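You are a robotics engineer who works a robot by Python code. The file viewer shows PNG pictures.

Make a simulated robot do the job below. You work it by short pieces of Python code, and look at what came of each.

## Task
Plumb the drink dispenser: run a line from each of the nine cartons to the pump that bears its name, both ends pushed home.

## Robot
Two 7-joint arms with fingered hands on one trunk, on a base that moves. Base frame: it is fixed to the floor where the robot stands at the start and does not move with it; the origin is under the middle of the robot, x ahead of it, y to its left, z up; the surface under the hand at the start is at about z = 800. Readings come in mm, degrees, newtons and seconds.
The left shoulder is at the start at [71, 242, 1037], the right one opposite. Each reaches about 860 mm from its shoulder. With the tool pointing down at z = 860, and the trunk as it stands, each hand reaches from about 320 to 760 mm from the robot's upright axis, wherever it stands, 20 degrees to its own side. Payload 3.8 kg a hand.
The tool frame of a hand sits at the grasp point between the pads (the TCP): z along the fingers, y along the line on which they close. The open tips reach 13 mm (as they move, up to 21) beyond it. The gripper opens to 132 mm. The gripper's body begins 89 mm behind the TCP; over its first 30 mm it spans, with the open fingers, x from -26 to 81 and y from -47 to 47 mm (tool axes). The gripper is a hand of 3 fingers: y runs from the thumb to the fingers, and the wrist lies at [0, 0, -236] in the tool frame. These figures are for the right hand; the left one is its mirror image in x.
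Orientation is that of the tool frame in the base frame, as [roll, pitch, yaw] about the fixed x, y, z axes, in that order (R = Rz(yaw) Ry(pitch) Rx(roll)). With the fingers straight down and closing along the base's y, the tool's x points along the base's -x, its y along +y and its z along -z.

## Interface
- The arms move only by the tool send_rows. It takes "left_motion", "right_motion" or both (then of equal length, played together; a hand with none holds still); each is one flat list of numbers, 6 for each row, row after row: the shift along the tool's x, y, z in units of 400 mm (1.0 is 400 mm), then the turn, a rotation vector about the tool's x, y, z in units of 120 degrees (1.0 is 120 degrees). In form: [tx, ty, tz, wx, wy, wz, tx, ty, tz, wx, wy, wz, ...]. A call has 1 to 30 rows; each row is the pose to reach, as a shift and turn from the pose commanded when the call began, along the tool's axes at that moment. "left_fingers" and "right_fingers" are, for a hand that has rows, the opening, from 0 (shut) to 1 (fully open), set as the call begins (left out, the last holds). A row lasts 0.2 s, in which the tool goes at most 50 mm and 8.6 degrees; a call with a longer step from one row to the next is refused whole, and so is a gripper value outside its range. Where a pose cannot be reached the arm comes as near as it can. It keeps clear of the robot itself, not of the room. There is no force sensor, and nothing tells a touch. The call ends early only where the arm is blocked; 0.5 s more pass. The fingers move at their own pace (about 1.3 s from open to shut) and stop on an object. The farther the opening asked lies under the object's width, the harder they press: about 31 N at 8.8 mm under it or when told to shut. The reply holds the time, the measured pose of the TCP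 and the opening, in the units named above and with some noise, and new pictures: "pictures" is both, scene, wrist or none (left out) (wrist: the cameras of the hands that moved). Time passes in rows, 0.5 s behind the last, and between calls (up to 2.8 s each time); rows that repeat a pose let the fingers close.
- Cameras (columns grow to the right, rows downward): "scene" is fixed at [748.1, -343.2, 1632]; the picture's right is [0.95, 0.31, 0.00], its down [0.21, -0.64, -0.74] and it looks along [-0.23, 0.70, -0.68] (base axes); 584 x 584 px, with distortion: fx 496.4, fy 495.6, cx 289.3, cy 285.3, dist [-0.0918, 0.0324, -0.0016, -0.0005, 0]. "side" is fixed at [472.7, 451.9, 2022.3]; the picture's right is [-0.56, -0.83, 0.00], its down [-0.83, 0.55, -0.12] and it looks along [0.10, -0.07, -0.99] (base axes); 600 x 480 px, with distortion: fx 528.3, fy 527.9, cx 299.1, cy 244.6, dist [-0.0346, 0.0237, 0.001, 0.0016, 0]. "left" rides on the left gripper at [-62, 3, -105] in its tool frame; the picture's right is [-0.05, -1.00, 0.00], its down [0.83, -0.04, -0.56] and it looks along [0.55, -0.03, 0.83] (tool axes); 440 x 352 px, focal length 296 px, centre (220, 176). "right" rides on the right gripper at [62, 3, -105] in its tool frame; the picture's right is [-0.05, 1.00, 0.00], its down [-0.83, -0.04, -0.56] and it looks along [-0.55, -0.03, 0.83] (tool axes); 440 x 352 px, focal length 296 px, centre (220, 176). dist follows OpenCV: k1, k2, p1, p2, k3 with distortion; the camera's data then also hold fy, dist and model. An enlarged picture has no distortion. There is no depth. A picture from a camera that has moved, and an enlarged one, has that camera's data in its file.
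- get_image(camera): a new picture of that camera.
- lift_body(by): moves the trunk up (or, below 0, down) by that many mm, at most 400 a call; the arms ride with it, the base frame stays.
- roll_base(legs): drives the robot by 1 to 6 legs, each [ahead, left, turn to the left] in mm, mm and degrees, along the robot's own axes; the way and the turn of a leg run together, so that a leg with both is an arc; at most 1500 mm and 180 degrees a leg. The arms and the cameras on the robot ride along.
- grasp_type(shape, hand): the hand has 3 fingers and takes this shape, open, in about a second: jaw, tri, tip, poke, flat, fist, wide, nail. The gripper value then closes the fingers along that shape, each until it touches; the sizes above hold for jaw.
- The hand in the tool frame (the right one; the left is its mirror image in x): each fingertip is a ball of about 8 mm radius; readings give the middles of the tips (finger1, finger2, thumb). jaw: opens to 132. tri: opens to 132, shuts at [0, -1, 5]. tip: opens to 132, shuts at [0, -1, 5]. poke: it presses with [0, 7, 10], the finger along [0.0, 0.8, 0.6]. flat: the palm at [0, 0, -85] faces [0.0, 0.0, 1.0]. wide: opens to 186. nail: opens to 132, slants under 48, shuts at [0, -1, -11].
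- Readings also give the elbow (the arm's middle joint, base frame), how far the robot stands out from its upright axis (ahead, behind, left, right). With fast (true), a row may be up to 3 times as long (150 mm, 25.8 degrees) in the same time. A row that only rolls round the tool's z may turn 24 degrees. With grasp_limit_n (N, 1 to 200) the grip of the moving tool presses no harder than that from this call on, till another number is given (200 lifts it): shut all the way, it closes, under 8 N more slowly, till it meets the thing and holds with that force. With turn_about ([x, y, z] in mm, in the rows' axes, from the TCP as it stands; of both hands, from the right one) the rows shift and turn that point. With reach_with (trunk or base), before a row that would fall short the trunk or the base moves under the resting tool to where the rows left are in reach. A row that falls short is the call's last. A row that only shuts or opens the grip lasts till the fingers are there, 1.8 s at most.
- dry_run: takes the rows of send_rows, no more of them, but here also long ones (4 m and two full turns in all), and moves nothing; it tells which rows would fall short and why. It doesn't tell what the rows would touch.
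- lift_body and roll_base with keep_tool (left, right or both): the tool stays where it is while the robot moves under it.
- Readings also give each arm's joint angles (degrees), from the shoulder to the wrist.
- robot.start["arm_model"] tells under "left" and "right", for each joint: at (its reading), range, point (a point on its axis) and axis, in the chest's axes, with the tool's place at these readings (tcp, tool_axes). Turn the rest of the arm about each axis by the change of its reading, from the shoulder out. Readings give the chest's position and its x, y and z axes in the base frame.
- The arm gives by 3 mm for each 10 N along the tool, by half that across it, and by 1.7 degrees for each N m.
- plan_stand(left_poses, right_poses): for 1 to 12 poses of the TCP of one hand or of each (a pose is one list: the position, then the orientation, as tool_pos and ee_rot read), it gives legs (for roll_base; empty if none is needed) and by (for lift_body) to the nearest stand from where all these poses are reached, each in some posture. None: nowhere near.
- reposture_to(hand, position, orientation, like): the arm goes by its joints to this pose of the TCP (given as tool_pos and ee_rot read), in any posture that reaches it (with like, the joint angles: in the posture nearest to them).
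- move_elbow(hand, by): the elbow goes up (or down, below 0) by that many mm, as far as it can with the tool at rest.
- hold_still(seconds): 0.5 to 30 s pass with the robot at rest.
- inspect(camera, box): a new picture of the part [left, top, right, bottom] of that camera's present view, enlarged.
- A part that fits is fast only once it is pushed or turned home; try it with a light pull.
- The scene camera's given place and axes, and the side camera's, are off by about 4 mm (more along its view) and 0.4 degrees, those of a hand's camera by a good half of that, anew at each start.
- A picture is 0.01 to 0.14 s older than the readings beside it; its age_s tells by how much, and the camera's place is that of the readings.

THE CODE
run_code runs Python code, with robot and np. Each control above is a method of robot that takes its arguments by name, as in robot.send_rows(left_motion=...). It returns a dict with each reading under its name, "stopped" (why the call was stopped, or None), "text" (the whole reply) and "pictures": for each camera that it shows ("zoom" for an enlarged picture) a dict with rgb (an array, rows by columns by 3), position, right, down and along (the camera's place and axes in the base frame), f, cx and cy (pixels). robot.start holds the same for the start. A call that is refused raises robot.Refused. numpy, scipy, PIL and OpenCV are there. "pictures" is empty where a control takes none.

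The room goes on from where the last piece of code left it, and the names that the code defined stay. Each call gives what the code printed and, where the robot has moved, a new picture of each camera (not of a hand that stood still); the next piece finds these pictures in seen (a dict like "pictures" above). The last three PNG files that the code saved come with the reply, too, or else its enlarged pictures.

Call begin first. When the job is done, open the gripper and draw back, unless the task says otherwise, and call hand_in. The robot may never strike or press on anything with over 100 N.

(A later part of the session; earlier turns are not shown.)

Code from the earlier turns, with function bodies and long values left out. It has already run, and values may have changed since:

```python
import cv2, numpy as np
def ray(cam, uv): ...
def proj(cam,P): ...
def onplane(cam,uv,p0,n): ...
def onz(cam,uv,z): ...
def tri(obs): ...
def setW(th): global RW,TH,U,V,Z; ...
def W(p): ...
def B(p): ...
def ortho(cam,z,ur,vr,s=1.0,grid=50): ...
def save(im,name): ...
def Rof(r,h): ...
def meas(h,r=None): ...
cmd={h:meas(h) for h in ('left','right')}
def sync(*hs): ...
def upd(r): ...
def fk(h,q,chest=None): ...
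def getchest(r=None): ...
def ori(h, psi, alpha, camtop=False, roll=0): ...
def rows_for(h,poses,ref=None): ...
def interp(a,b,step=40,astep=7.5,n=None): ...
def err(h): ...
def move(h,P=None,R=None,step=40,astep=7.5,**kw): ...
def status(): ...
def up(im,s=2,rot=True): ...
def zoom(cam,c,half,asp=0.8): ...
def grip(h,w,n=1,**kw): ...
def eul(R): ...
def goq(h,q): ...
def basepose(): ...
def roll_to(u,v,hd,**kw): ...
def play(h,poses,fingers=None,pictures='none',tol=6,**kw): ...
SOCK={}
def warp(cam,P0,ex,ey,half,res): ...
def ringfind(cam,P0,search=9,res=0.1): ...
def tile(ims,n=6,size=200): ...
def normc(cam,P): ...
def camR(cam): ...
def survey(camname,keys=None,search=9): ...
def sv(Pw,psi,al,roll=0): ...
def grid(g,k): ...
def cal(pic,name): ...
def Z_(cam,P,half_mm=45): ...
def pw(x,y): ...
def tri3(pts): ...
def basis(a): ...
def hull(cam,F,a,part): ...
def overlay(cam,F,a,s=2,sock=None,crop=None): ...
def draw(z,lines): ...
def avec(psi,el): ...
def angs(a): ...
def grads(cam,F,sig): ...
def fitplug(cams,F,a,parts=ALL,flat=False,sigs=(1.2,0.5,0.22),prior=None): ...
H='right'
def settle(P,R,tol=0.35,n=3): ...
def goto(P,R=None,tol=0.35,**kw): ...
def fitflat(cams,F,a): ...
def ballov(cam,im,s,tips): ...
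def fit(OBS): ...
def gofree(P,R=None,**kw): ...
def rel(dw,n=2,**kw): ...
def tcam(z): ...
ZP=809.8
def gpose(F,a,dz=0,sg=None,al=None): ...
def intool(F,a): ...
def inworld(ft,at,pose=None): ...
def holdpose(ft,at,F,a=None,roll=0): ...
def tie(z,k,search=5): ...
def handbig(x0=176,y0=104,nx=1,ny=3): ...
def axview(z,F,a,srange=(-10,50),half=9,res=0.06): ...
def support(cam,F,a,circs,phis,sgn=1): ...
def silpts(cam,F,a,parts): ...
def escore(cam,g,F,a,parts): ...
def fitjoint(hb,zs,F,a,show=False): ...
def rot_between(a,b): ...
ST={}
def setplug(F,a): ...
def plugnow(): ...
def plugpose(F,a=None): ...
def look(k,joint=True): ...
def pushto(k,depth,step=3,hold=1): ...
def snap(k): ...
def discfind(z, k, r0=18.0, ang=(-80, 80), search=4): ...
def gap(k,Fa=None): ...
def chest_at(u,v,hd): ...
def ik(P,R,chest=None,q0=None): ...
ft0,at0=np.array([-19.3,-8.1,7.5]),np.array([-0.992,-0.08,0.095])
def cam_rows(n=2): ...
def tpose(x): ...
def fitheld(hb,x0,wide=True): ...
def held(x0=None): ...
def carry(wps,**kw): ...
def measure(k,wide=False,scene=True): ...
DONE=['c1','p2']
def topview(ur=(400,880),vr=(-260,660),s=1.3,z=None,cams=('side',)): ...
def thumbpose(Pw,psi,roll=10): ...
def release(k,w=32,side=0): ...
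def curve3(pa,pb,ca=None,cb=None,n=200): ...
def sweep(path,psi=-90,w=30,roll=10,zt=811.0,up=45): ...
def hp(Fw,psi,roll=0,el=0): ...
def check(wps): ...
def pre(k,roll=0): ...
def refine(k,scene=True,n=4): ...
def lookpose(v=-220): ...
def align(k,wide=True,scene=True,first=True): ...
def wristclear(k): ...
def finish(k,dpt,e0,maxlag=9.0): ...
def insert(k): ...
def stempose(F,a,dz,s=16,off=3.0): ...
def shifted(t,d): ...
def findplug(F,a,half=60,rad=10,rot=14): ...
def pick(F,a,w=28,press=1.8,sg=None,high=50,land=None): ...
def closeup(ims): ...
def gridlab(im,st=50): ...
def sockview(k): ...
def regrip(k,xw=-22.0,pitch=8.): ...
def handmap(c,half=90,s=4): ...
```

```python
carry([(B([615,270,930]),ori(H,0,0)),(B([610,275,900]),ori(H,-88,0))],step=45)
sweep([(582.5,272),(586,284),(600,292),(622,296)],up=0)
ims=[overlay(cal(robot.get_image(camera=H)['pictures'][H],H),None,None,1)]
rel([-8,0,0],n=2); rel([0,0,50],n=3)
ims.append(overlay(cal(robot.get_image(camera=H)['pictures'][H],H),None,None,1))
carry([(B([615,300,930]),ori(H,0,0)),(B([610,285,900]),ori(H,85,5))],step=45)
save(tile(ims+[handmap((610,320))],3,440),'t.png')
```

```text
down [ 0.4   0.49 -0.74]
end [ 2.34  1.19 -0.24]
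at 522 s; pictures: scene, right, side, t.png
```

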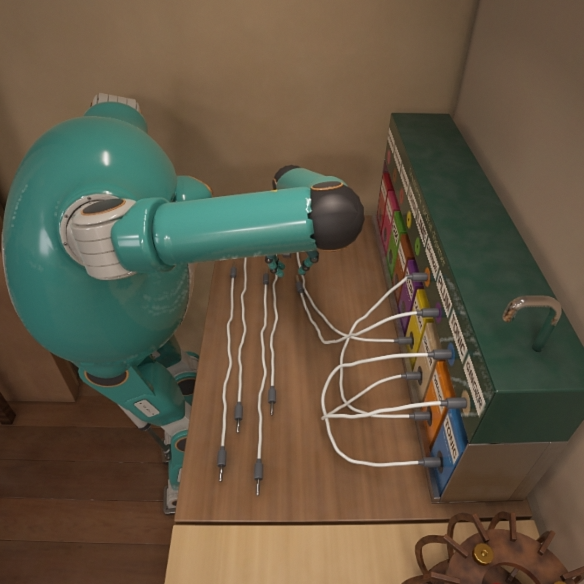

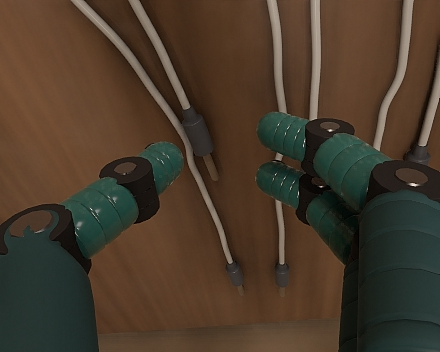

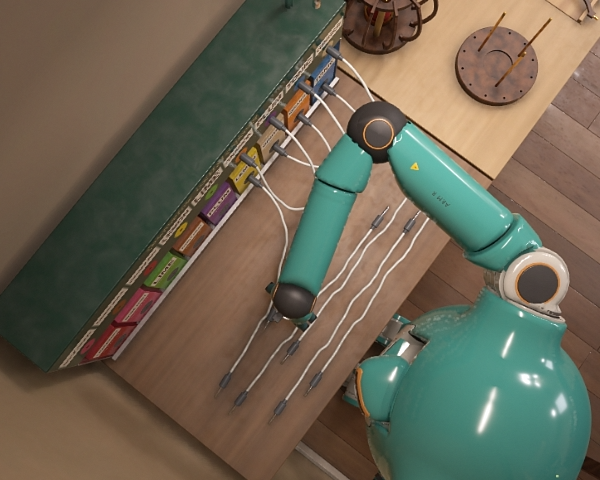

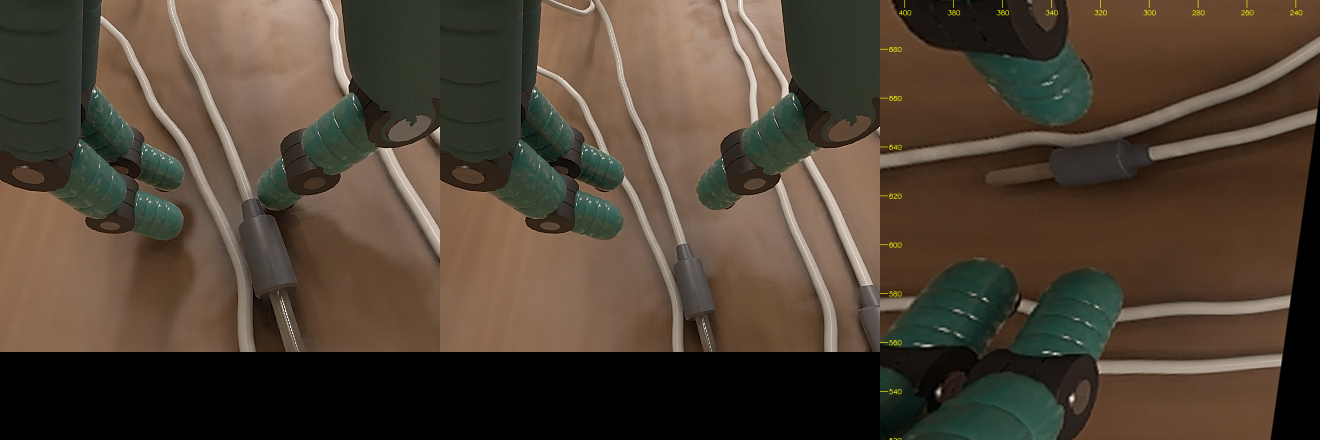

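```python
carry([(B([620,350,930]),ori(H,0,0)),(B([640,400,900]),ori(H,-88,0))],step=45)
sweep([(617,398),(660,398),(705,398)])
carry([(B([680,330,950]),ori(H,0,0))],step=45); lookpose(-150)
save(topview((520,860),(100,640),1.8),'t.png')
```

```text
down [ 1.96  0.18 -0.94]
end [ 0.35 -0.33 -1.24]
at 542 s; pictures: scene, right, side, t.png
```

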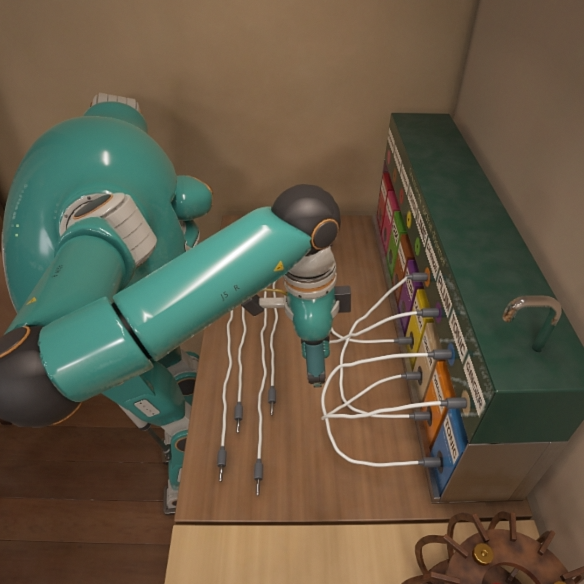

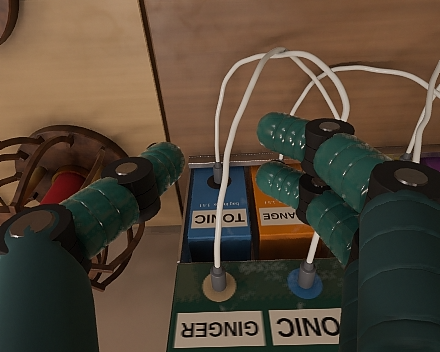

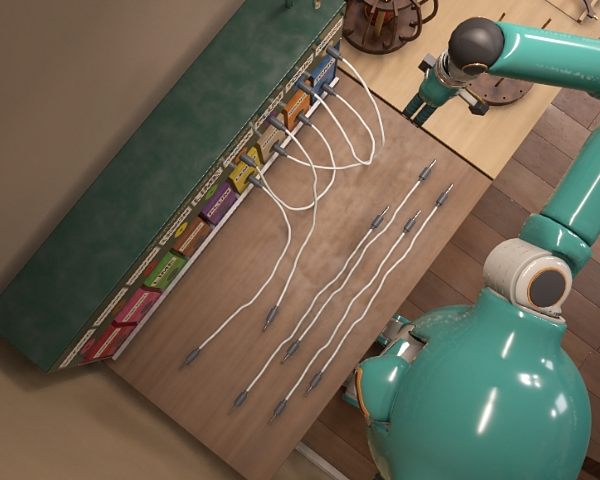

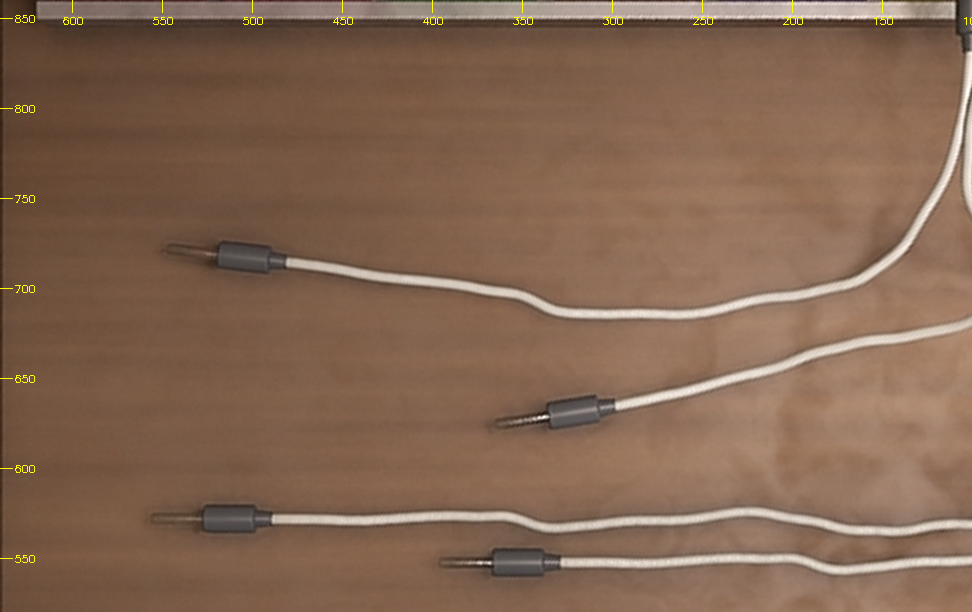

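```python
carry([(B([620,150,1100]),ori(H,30,5)),(B([630,300,930]),ori(H,95,5))],step=45)
if pick(B([629,335,ZP]),avec(98,0)):
    k='c5'
    wps=[hp([660,340,885],70),hp([740,290,900],30),hp([790,225,868],0,-10),hp([800,200,856],0,-10),pre(k,-10)]
    r=carry(wps,step=20)
    if not r['bad'] and align(k) and insert(k):
        release(k,side=50); carry([(B([720,330,980]),ori(H,20,5))],step=40)
        for st in (basepose(),(255,270,20),(245,300,28)):
            ch=chest_at(*st); print(st)
            for nm,tg in (('pick',gpose(B([719,519,ZP]),avec(83,0))),('p6',holdpose(ft0,at0,SOCK['p6']+5*U)),('p9',holdpose(ft0,at0,SOCK['p9']+5*U))):
                print('  ',nm,*ik(*tg,ch))
```

```text
found [630.56 336.43 809.8 ] 99.0 1.8
offs [-0.3  0.9 -0.5] down [635.45 316.11 816.  ] [ 2.27 -1.23  2.23]
in tool [-19.25   0.74   8.01] [-1.   -0.01  0.09]
shut 10.9 | lifted 11.0 [[12.2, 10.5, 4.9], [-11.7, 11.0, 4.8], [0.1, -13.8, 3.3]]
held [-19.42  -4.31   6.55  -6.08   5.28] 1.57
tie 34 [-0.18 -1.18 -0.07] 7 [-0.08  0.07  0.04] | tip [-15.41  -0.99  -0.16] angs [0.4  0.34] score [1.46 1.33] slide 0.75 x [-17.86  -4.     7.02  -5.61   5.01]
tie 27 [-1.61 -0.69 -1.92] 6 [ 0.11 -0.07 -0.03] | tip [-4.88  0.03 -0.36] angs [-0.3   0.01] score [1.61 1.61] slide -0.75 x [-21.43  -4.29   6.24  -5.88   5.2 ]
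wrist 40.3 | 7 lag -2.3 11.0 | 18 lag 0.9 11.0 | 26 lag 4.0 11.0 | regrip 7.0 gap 10.2 in tool [-24.08  -2.37   8.33] [-0.98 -0.11  0.14]
wrist 55.99200721212015
23.8 gap 10.2 lag 3.6 | 26.3 gap 9.4 lag 5.6 | 28.8 gap 6.6 lag 4.4 | 31.3 gap 3.0 lag 3.6 | 33.8 gap -0.3 lag 3.2 | 35.1 gap -0.5 lag 4.2 | pull: gap 0.1 | open 33.7
[257.11 235.09  12.1 ]
   pick [  96.2    -4.79  -88.89   31.43  100.03  -70.13 -107.24] 0.02210646522710102 612.8089551828737 [ 583.62  221.41 1125.75]
   p6 [112.53  35.33 -89.09  62.92 105.11 -84.23 -33.09] 0.0030120918809387605 559.8518761674766 [ 651.69   49.41 1278.82]
   p9 [117.13  -8.01 -87.09  10.93 104.36 -72.03 -40.09] 67.61407766622399 622.7413312377703 [ 551.3   261.51 1226.1 ]
(255, 270, 20)
   pick [ 94.16  18.55 -91.86  62.95  96.31 -65.2  -90.86] 0.006226923836271385 559.7643805797809 [ 660.26  198.91 1146.81]
   p6 [111.03  54.03 -91.2   79.94 104.61 -82.38 -27.62] 0.000860065267753562 513.4032188665656 [ 675.29   35.5  1290.94]
   p9 [114.74   0.53 -87.7   10.94 104.07 -81.62 -41.23] 35.47707844714604 622.7403243387396 [ 581.84  305.97 1231.87]
(245, 300, 28)
   pick [ 92.32  35.65 -94.28  79.72  94.01 -61.49 -83.12] 0.00407694244666974 514.0587668822797 [ 697.05  199.61 1164.15]
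   p6 [109.79  70.81 -93.2   90.74 103.91 -81.65 -26.16] 0.0008166708279218303 477.991986837454 [ 681.68   32.43 1295.64]
   p9 [112.09   9.81 -88.75  10.97 104.08 -89.6  -42.96] 8.12627266904965 622.7408633082532 [ 606.07  346.72 1235.05]
at 579 s; pictures: scene, right, side, p.png, a.png, r.png
```

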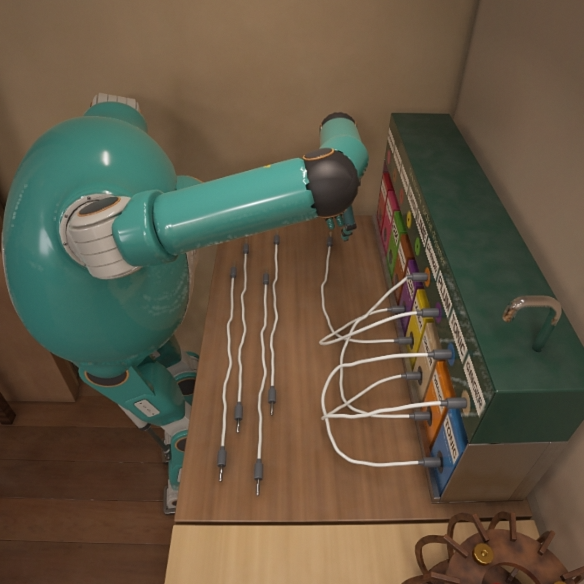

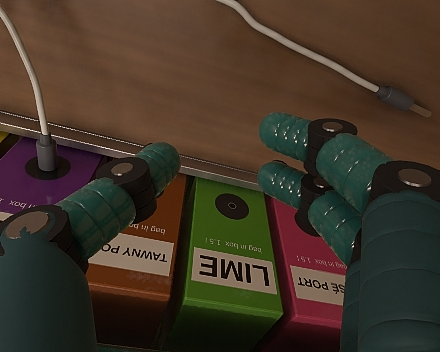

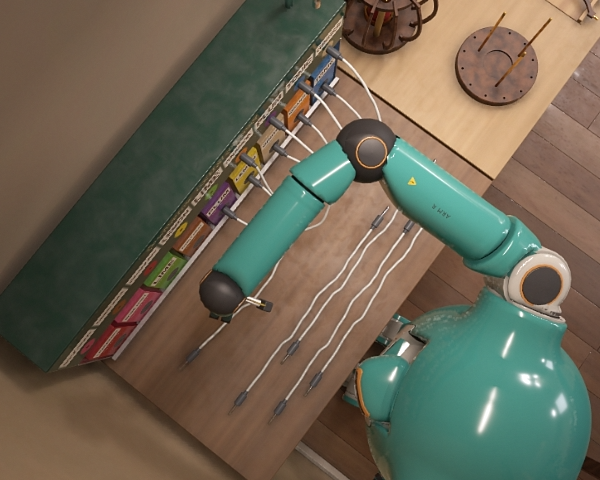

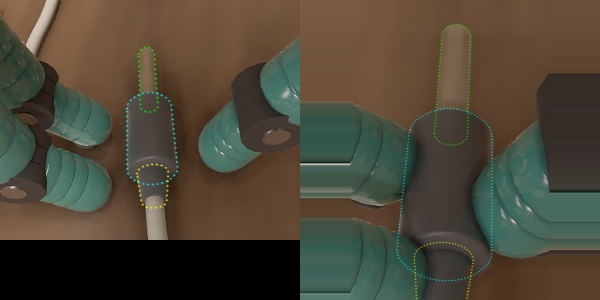

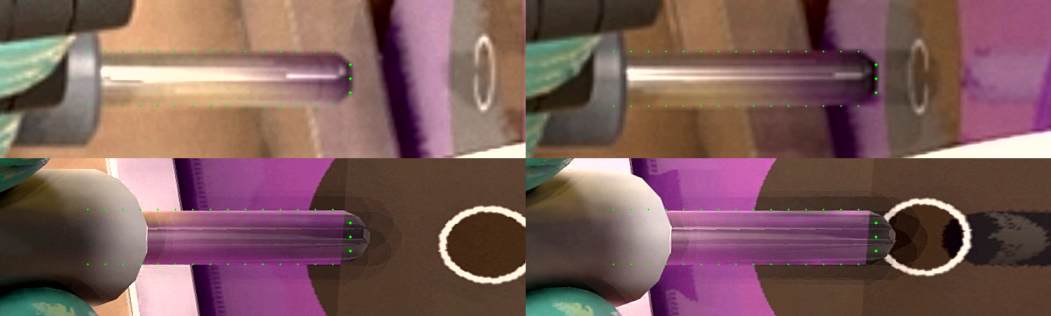

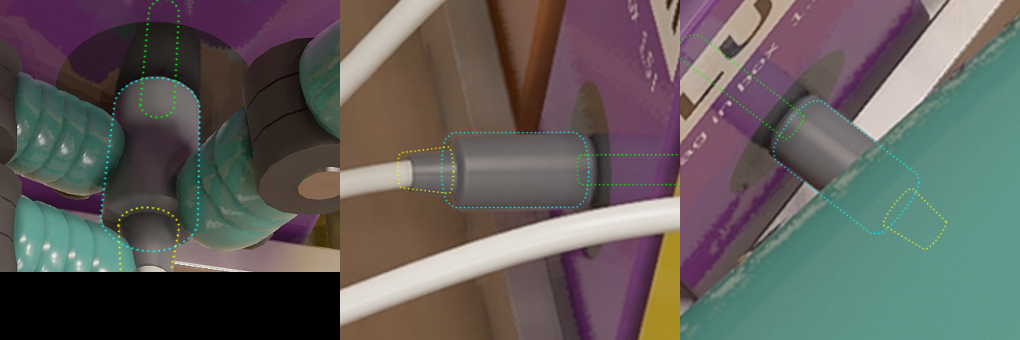

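```python
print(DONE); status()
roll_to(250,275,22); status()
carry([(B([715,490,930]),ori(H,80,5))],step=45)
if pick(B([719,519,ZP]),avec(83,0)):
    k='p6'
    wps=[hp([735,505,900],65),hp([770,410,1030],25,el=5),hp([795,300,1035],0),pre(k)]; check(wps)
    r=carry(wps,step=22)
    if not r['bad']: align(k)
```

```text
['c1', 'p2', 'c2', 'c3', 'p1', 'p4', 'c4', 'p3', 'c5']
t 578.8 base [167.1, 305.7, 31.0] chest [159.5, 306.4, 1174.9] trunk [-471.0, 11.0] out [500.0, 280.0, 377.0, 349.0]
left W [ 79.43 532.37 328.  ] rot [-177.9, 2.9, 3.3] w 10.5 q [-8.1, 5.0, 7.4, 15.2, -80.7, 4.2, -45.0] elbowW [139.2  497.96 855.5 ] err (array([-1.1 ,  1.43, -1.  ]), np.float64(0.09999999999999971))
right W [719.81 329.72 980.4 ] rot [-179.7, 5.2, -141.2] w 33.0 q [111.4, 37.8, -90.3, 92.4, 100.5, -75.3, -22.0] elbowW [ 657.64   33.59 1278.7 ] err (array([-0.19, -0.28,  0.4 ]), np.float64(0.38122635836847885))
roll None [252.16 279.59  21.8 ] [500.0, 280.0, 377.0, 349.0]
t 580.2 base [148.0, 346.2, 40.7] chest [140.5, 339.7, 1173.3] trunk [-471.0, 11.0] out [500.0, 280.0, 377.0, 349.0]
left W [ 28.35 535.7  327.4 ] rot [-177.9, 2.9, 13.1] w 10.5 q [-8.1, 5.0, 7.4, 15.2, -80.7, 4.2, -45.0] elbowW [ 95.3  512.35 855.5 ] err (array([0., 0., 0.]), np.float64(0.0))
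right W [692.19 444.77 981.  ] rot [-179.7, 5.2, -131.5] w 33.0 q [111.4, 37.8, -90.3, 92.4, 100.5, -75.3, -22.1] elbowW [ 676.17  142.67 1278.5 ] err (array([0., 0., 0.]), np.float64(0.0))
found [720.1  518.81 809.8 ] 83.3 1.6
offs [-1.7 -0.1 -0.3] down [717.05 496.08 814.6 ] [-0.58  0.16  0.1 ]
in tool [-23.69  -1.26   6.93] [-1.   -0.    0.09]
shut 10.6 | lifted 10.1 [[11.6, 10.9, 5.2], [-13.3, 13.1, 5.3], [1.1, -11.5, 2.7]]
held [-22.45   0.75   6.75  -2.27   6.  ] 1.41
   ik [102.  30. -90.  77.  96. -70. -68.] 0.0 521 [ 679.  172. 1209.]
   ik [114.  49. -89.  95.  99. -77. -26.] 0.0 461 [ 676.   84. 1298.]
   ik [113.  62. -91. 100. 104. -81. -11.] 0.0 446 [ 667.   11. 1306.]
   ik [112.  63. -92.  97. 104. -81. -15.] 0.0 456 [ 668.    8. 1302.]
tie 26 [-0.56 -1.5  -0.82] 4 [-0.06 -0.01 -0.05] | tip [-18.29   0.29  -0.78] angs [0.3  0.85] score [1.6 1.7] slide -0.25 x [-21.76  -0.63   6.62  -2.11   5.34]
tie 17 [-0.93 -0.6  -1.17] 4 [-0.14  0.05  0.02] | tip [-4.07  0.55 -0.38] angs [-0.1   0.52] score [1.7  1.67] slide -0.25 x [-21.84  -0.72   6.18  -2.21   4.88]
at 597 s; pictures: scene, right, left, side, p.png, a.png
```

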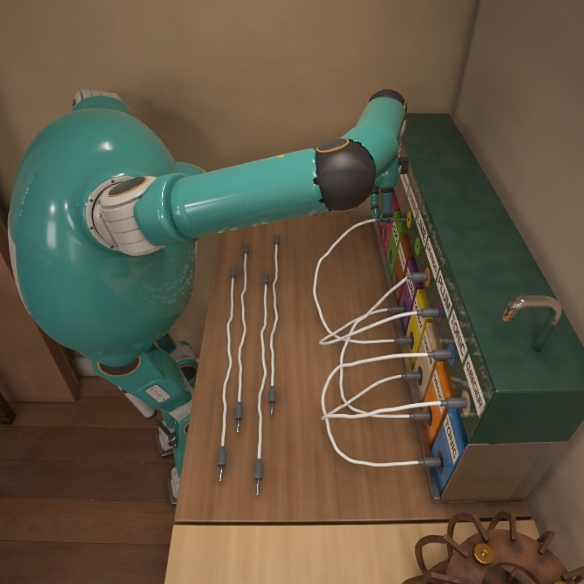

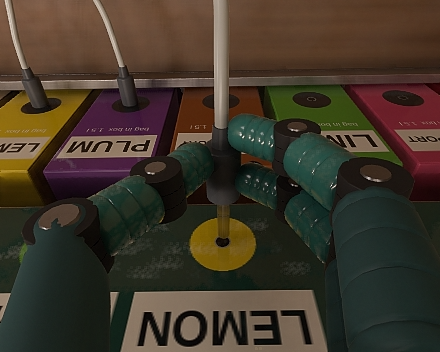

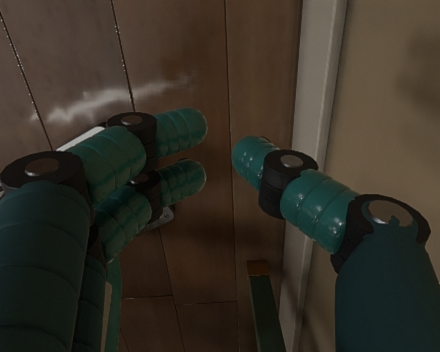

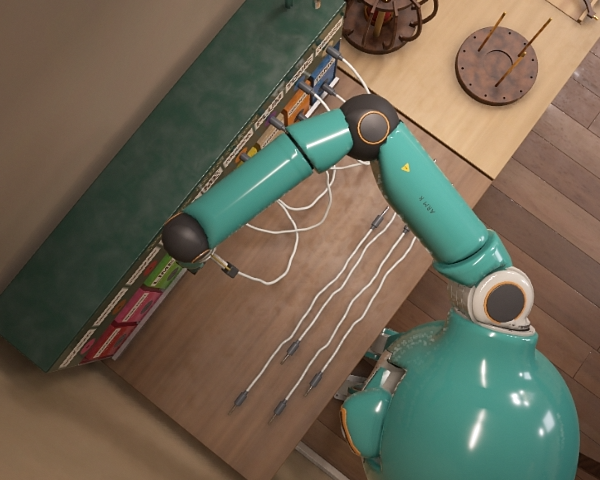

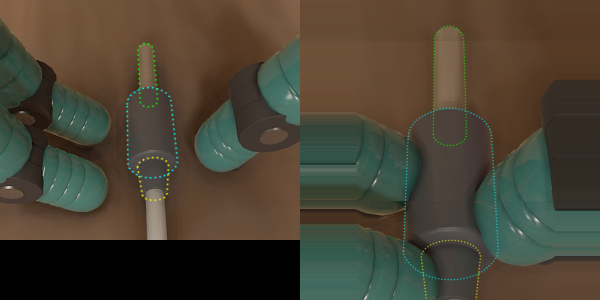

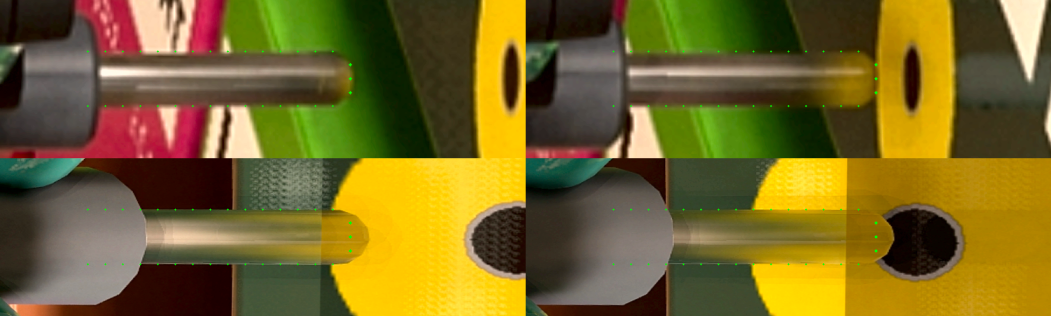

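```python
def lookpose(v=-120):
    P=W(cmd[H][0])
    carry([(B([min(P[0],760),P[1],max(P[2],1110)]),ori(H,0,5)),(B([690,v,1120]),ori(H,0,5))],step=45)
if insert('p6'):
    release('p6'); lookpose(); status(); save(topview(),'t.png')
```

```text
wrist 41.6 | 7 lag -0.5 10.0 | 18 lag 1.8 10.0 | 26 lag 5.4 10.0 | 31 gap 3.5 lag 4.5 | 33.5 gap 0.2 lag 4.6 | 34.8 gap -0.5 lag 5.0 | 36.1 gap -1.1 lag 6.1 | 37.4 gap -0.6 lag 7.3 | pull: gap -0.5 | open 33.6
t 611.3 base [148.0, 346.4, 40.7] chest [142.0, 340.0, 1174.8] trunk [-471.0, 11.0] out [302.0, 280.0, 377.0, 609.0]
left W [ 28.48 535.76 327.5 ] rot [-177.9, 3.0, 13.1] w 10.5 q [-8.2, 5.2, 6.2, 15.5, -81.2, 4.0, -43.2] elbowW [ 91.82 511.75 856.4 ] err (array([0.13, 0.06, 0.1 ]), np.float64(0.09999999999999963))
right W [ 693.09 -118.49 1122.3 ] rot [179.9, 5.0, -161.1] w 33.3 q [115.4, 129.4, -87.1, 112.9, 106.5, -102.2, -60.0] elbowW [ 416.91 -240.09 1263.3 ] err (array([3.09, 1.51, 2.3 ]), np.float64(0.10000000000000124))
at 611 s; pictures: scene, right, side, r.png, t.png
```

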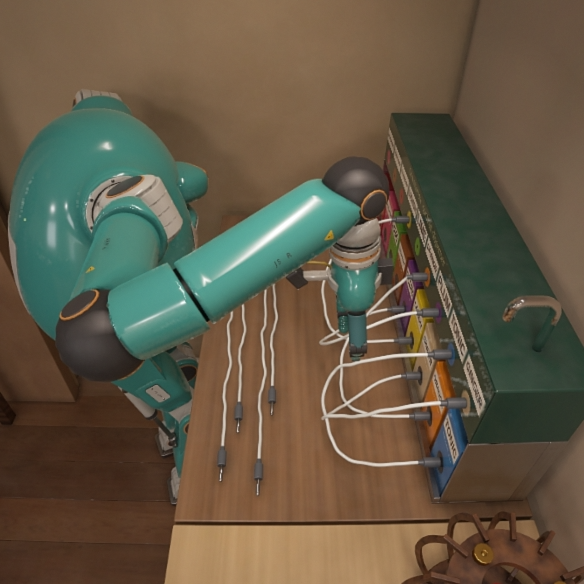

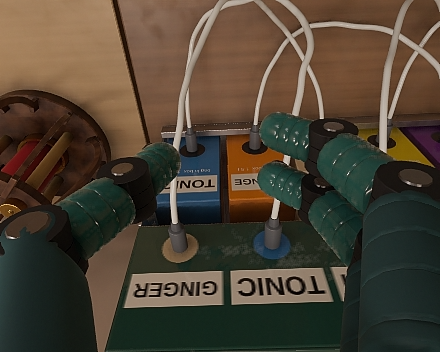

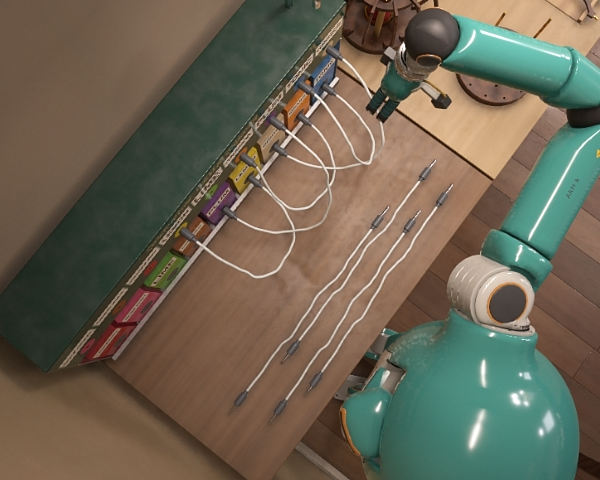

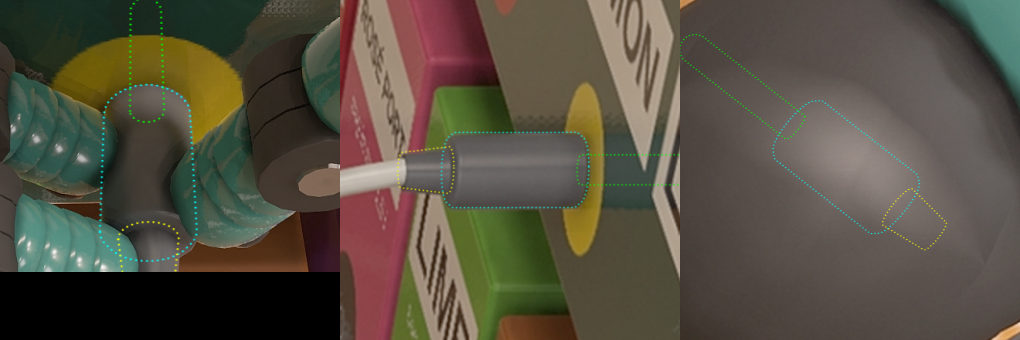

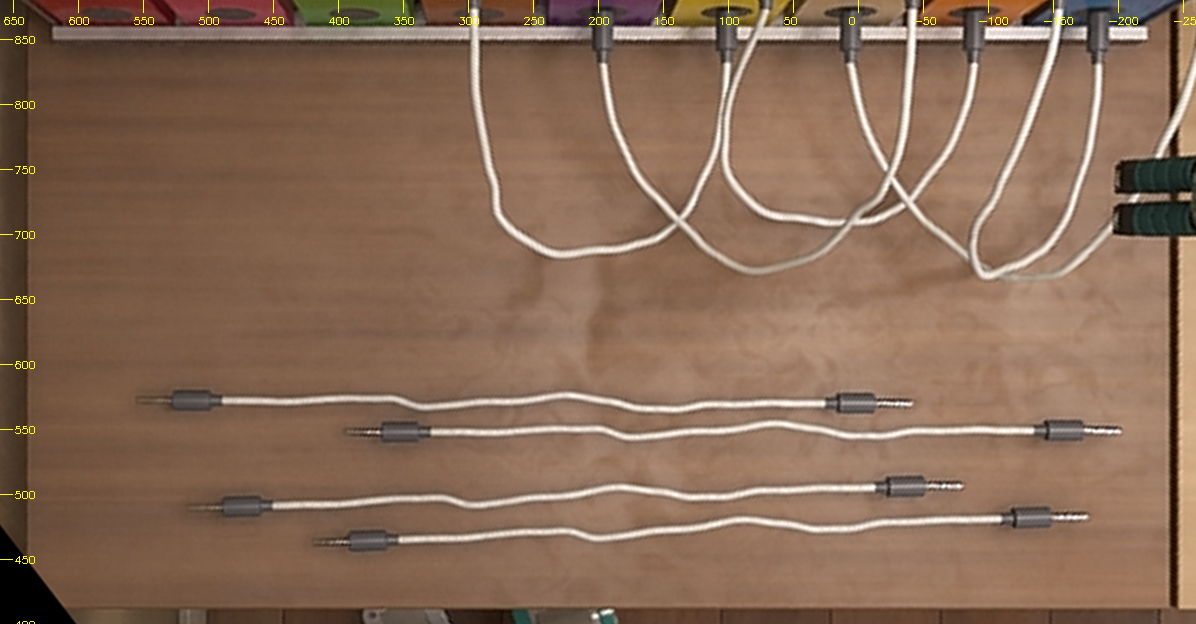

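```python
e=err(H)[0]; cmd[H]=(cmd[H][0]+B(e)*0.6,cmd[H][1])
wps=[(B([660,250,1110]),ori(H,20,5)),(B([600,470,1000]),ori(H,70,5)),(B([575,500,920]),ori(H,90,5))]; check(wps)
carry(wps,step=45)
if pick(B([572,527,ZP]),avec(90,0)):
    k='c6'; vs=W(SOCK[k])[1]
    wps=[hp([640,505,860],70),hp([740,430,865],35,-12),hp([792,365,857],3,-27),hp([800,vs,856],0,-27),pre(k,-27)]; check(wps)
    r=carry(wps,step=18)
    if not r['bad']: align(k)
```

```text
ik [122.  76. -84. 122. 114. -86. -17.] 0.0 352 [ 629.  -56. 1343.]
   ik [114.  34. -86. 101. 102. -75. -49.] 0.0 439 [ 668.  166. 1286.]
   ik [108.  25. -89.  97.  95. -69. -65.] 0.0 456 [ 664.  205. 1235.]
found [574.23 527.44 809.8 ] 89.5 1.55
offs [-4.6 -3.3 -3.6] down [573.07 505.   816.6 ] [-3.08  1.4  -1.05]
in tool [-21.09  -1.8    8.64] [-1.   -0.    0.09]
shut 7.6 | lifted 8.0 [[12.4, 9.9, 4.8], [-11.8, 13.5, 5.8], [-0.3, -12.0, 3.6]]
held [-23.84  -2.76   7.03  -2.28   5.19] 1.3
   ik [101.  28. -93.  92.  90. -66. -55.] 0.0 473 [ 676.  183. 1202.]
   ik [104.  31. -99.  88.  88. -74. -27.] 0.0 486 [ 680.  168. 1220.]
   ik [ 102.   23. -103.   65.   95.  -90.  -14.] 0.0 554 [ 667.  206. 1193.]
   ik [ 101.   35. -105.   79.   94.  -88.   -9.] 0.0 516 [ 688.  141. 1210.]
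   ik [ 101.   35. -105.   76.   94.  -87.  -12.] 0.0 525 [ 687.  144. 1207.]
tie 40 [-0.47 -1.36 -0.1 ] 5 [-0.11  0.05  0.02] | tip [-19.1   -3.74   0.56] angs [-0.36  0.37] score [1.52 1.24] slide 1.25 x [-21.93  -1.62   8.72  -2.91   5.44]
tie 26 [-0.92 -1.47 -0.55] 5 [ 0.17 -0.05  0.  ] | tip [-5.14 -0.13  0.18] angs [-0.11  0.33] score [1.63 1.47] slide 0.0 x [-23.38  -2.     8.07  -2.86   4.78]
at 630 s; pictures: scene, right, side, p.png, a.png
```

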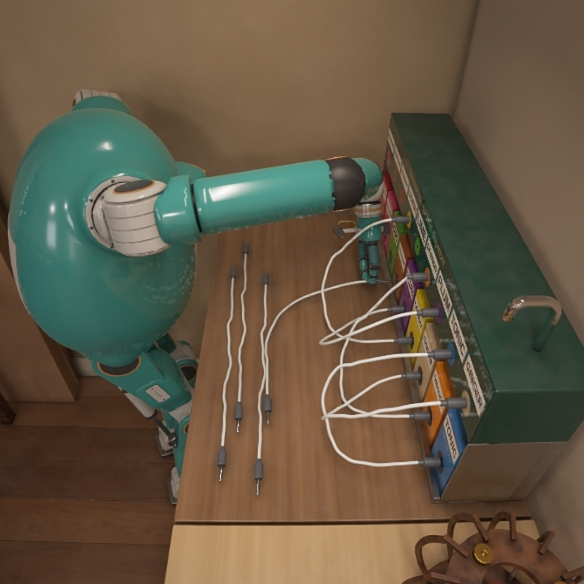

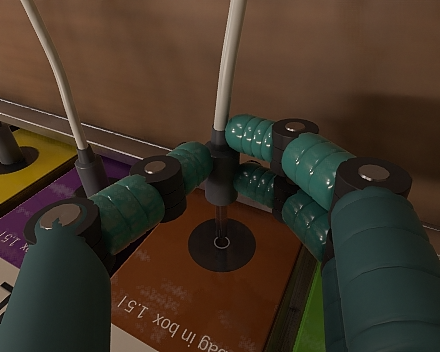

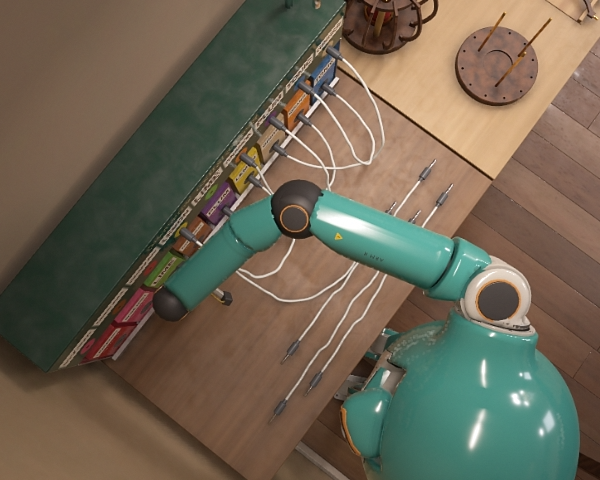

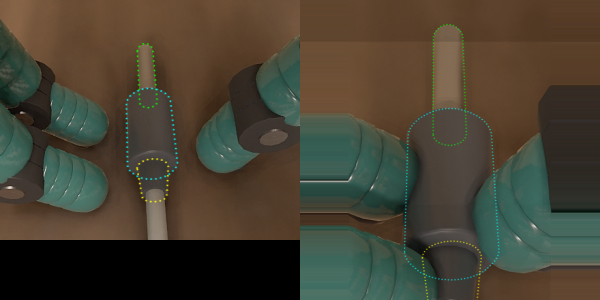

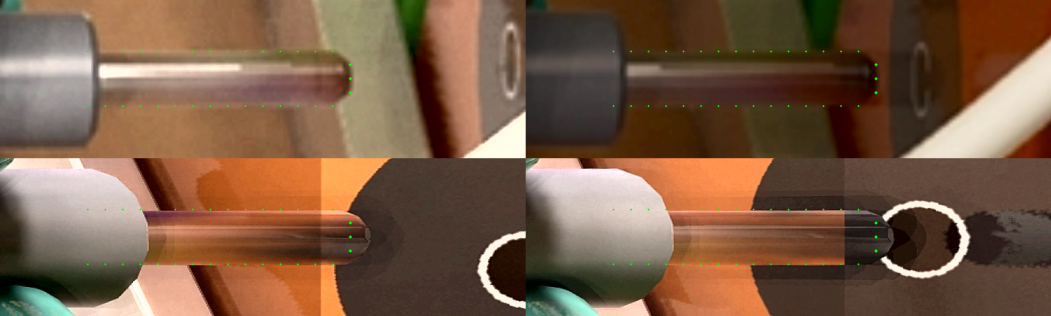

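```python
def wristclear(k):
    f,a=ST['m']; return (f-np.array([0,0,-236.]))@a
def resync(n=3):
    es=[]
    for i in range(n):
        rel([0,0,6 if i%2==0 else -6],n=2); es.append(err(H)[0])
    cmd[H]=(cmd[H][0]+B(np.mean(es,0)),cmd[H][1])
if insert('c6'):
    release('c6',side=60); carry([(B([720,440,980]),ori(H,10,5))],step=40); resync()
    lookpose(); save(topview(),'t.png')
```

```text
wrist 43.7 | 7 lag -2.5 7.8 | 18 lag 0.1 7.8 | 26 lag 3.6 8.0 | 31 gap 4.8 lag 2.7 | 33.5 gap 1.8 lag 2.7 | 35.3 gap 0.6 lag 2.3 | 36.6 gap 0.0 lag 3.4 | 37.9 gap -0.2 lag 4.5 | pull: gap -0.2 | open 33.9
at 649 s; pictures: scene, right, side, r.png, t.png
```

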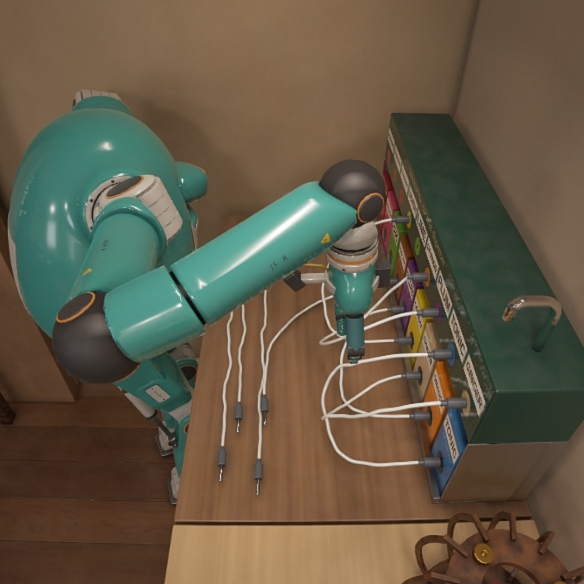

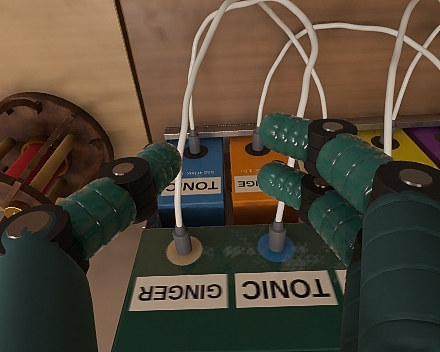

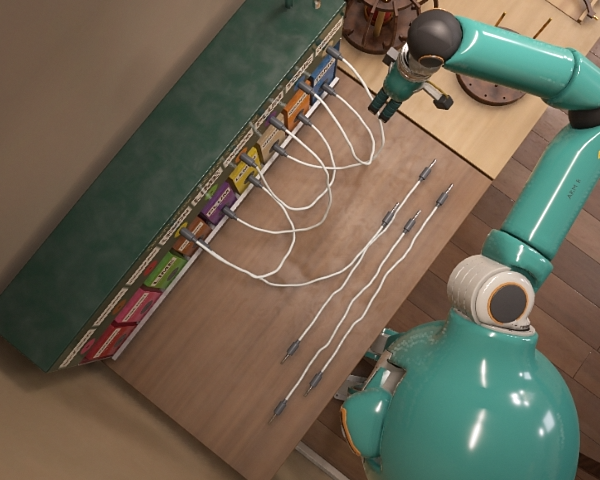

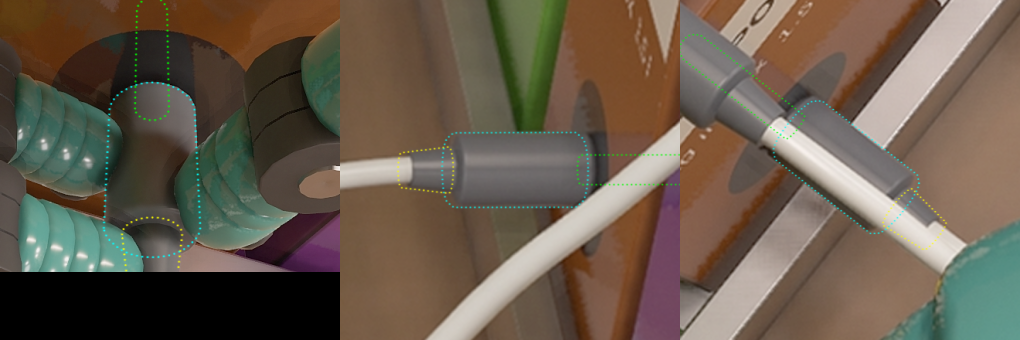

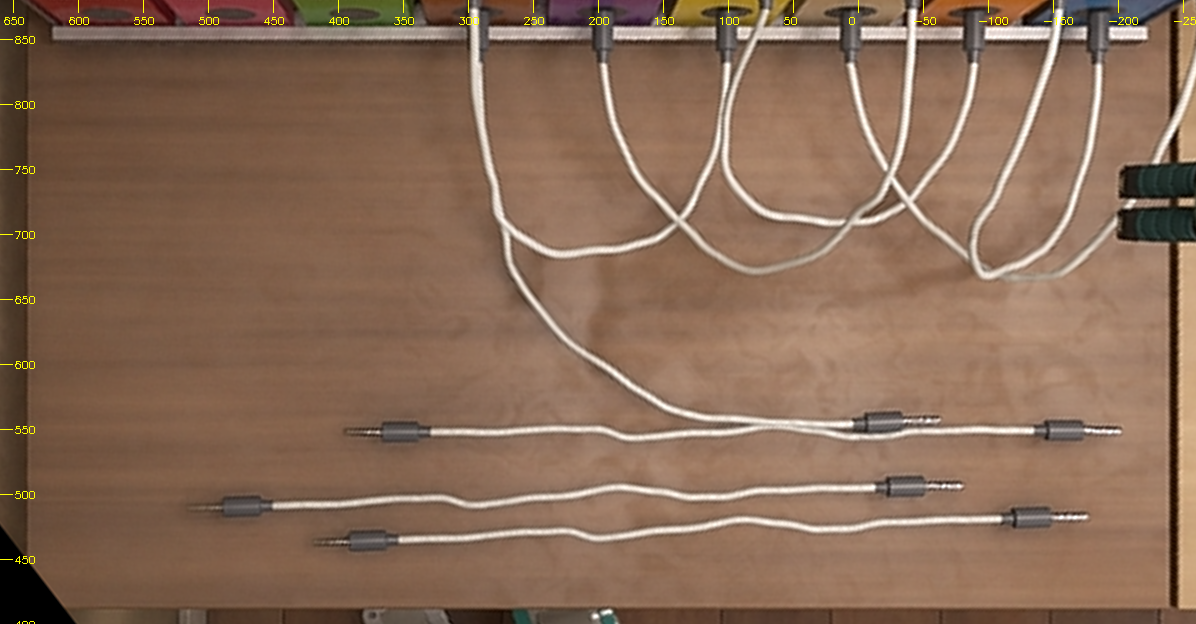

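```python
wps=[(B([660,250,1110]),ori(H,20,5)),(B([590,350,1000]),ori(H,65,5)),(B([550,340,920]),ori(H,90,5))]; check(wps)
r=carry(wps,step=45)
if not r['bad'] and pick(B([548,367,ZP]),avec(90,0)):
    k='c7'; vs=W(SOCK[k])[1]
    wps=[hp([542,450,845],90),hp([560,530,855],85),hp([650,520,862],60),hp([745,455,865],25),hp([795,vs+8,858],0),pre(k)]; check(wps)
    r=carry(wps,step=18)
    if not r['bad'] and align(k) and insert(k):
        release(k,side=50); carry([(B([720,460,980]),ori(H,10,5))],step=40); resync()
        lookpose(); save(topview(),'t.png')
```

```text
ik [122.  76. -85. 122. 114. -86. -17.] 0.0 351 [ 629.  -56. 1343.]
   ik [112.  54. -86. 126. 100. -73. -39.] 0.0 334 [ 678.   55. 1298.]
   ik [104.  49. -92. 132.  86. -67. -53.] 0.0 305 [ 691.   73. 1251.]
found [549.56 365.71 809.8 ] 90.1 1.59
offs [-0.3 -0.2  0.3] down [549.7  344.41 814.7 ] [-0.11 -0.21  0.82]
in tool [-23.99  -0.37   7.05] [-1.   -0.    0.09]
shut 10.5 | lifted 10.5 [[12.3, 7.8, 4.7], [-11.5, 12.2, 5.3], [-0.5, -12.7, 3.3]]
held [-22.78  -2.31   6.61  -1.86   5.7 ] 1.39
   ik [ 97.  31. -93. 115.  78. -67. -54.] 0.0 384 [ 685.  161. 1184.]
   ik [ 99.  20. -89.  96.  84. -69. -58.] 0.0 458 [ 662.  218. 1179.]
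   ik [ 99.  24. -89.  88.  86. -70. -45.] 0.0 487 [ 672.  196. 1182.]
   ik [ 97.  33. -89.  85.  87. -71. -22.] 0.0 498 [ 688.  150. 1187.]
   ik [ 95.  39. -90.  84.  87. -72.  -5.] 0.0 501 [ 694.  113. 1186.]
   ik [ 94.  40. -90.  81.  88. -71.  -8.] 0.0 510 [ 695.  108. 1184.]
tie 35 [-1.52 -1.09 -2.11] 4 [0.03 0.   0.01] | tip [-14.89  -0.29   0.19] angs [0.25 0.81] score [1.36 1.23] slide -2.75 x [-23.56  -1.89   4.16  -1.87   4.88]
tie 22 [-0.57 -2.49 -0.65] 3 [-0.1   0.03  0.  ] | tip [-4.28  0.87  0.64] angs [0.01 1.34] score [1.53 1.42] slide 2.5 x [-24.04  -0.6    8.08  -1.71   4.05]
tie 23 [-0.4  -1.19 -0.48] 4 [ 0.04 -0.04 -0.03] | tip [-4.49 -0.17 -0.01] angs [0.15 0.37] score [1.52 1.44] slide -0.75 x [-23.4   -2.46   7.56  -1.58   3.92]
wrist 40.1 | 7 lag -0.8 10.7 | 18 lag 2.7 10.7 | 26 lag 4.7 10.7 | regrip 8.1 gap 11.0 in tool [-22.4   -0.95   8.23] [-0.99 -0.03  0.14]
wrist 55.34459189300345
23.0 gap 10.9 lag 3.7 | 25.5 gap 10.6 lag 4.4 | 28.0 gap 10.4 lag 6.4 | 30.5 gap 5.3 lag 4.4 | 33.0 gap 3.2 lag 4.6 | 35.5 gap 2.0 lag 5.8 | 37.5 gap -0.1 lag 6.2 | 38.8 gap -0.3 lag 7.2 | pull: gap -0.4 | open 34.1
at 702 s; pictures: scene, side, a.png, r.png, t.png
```

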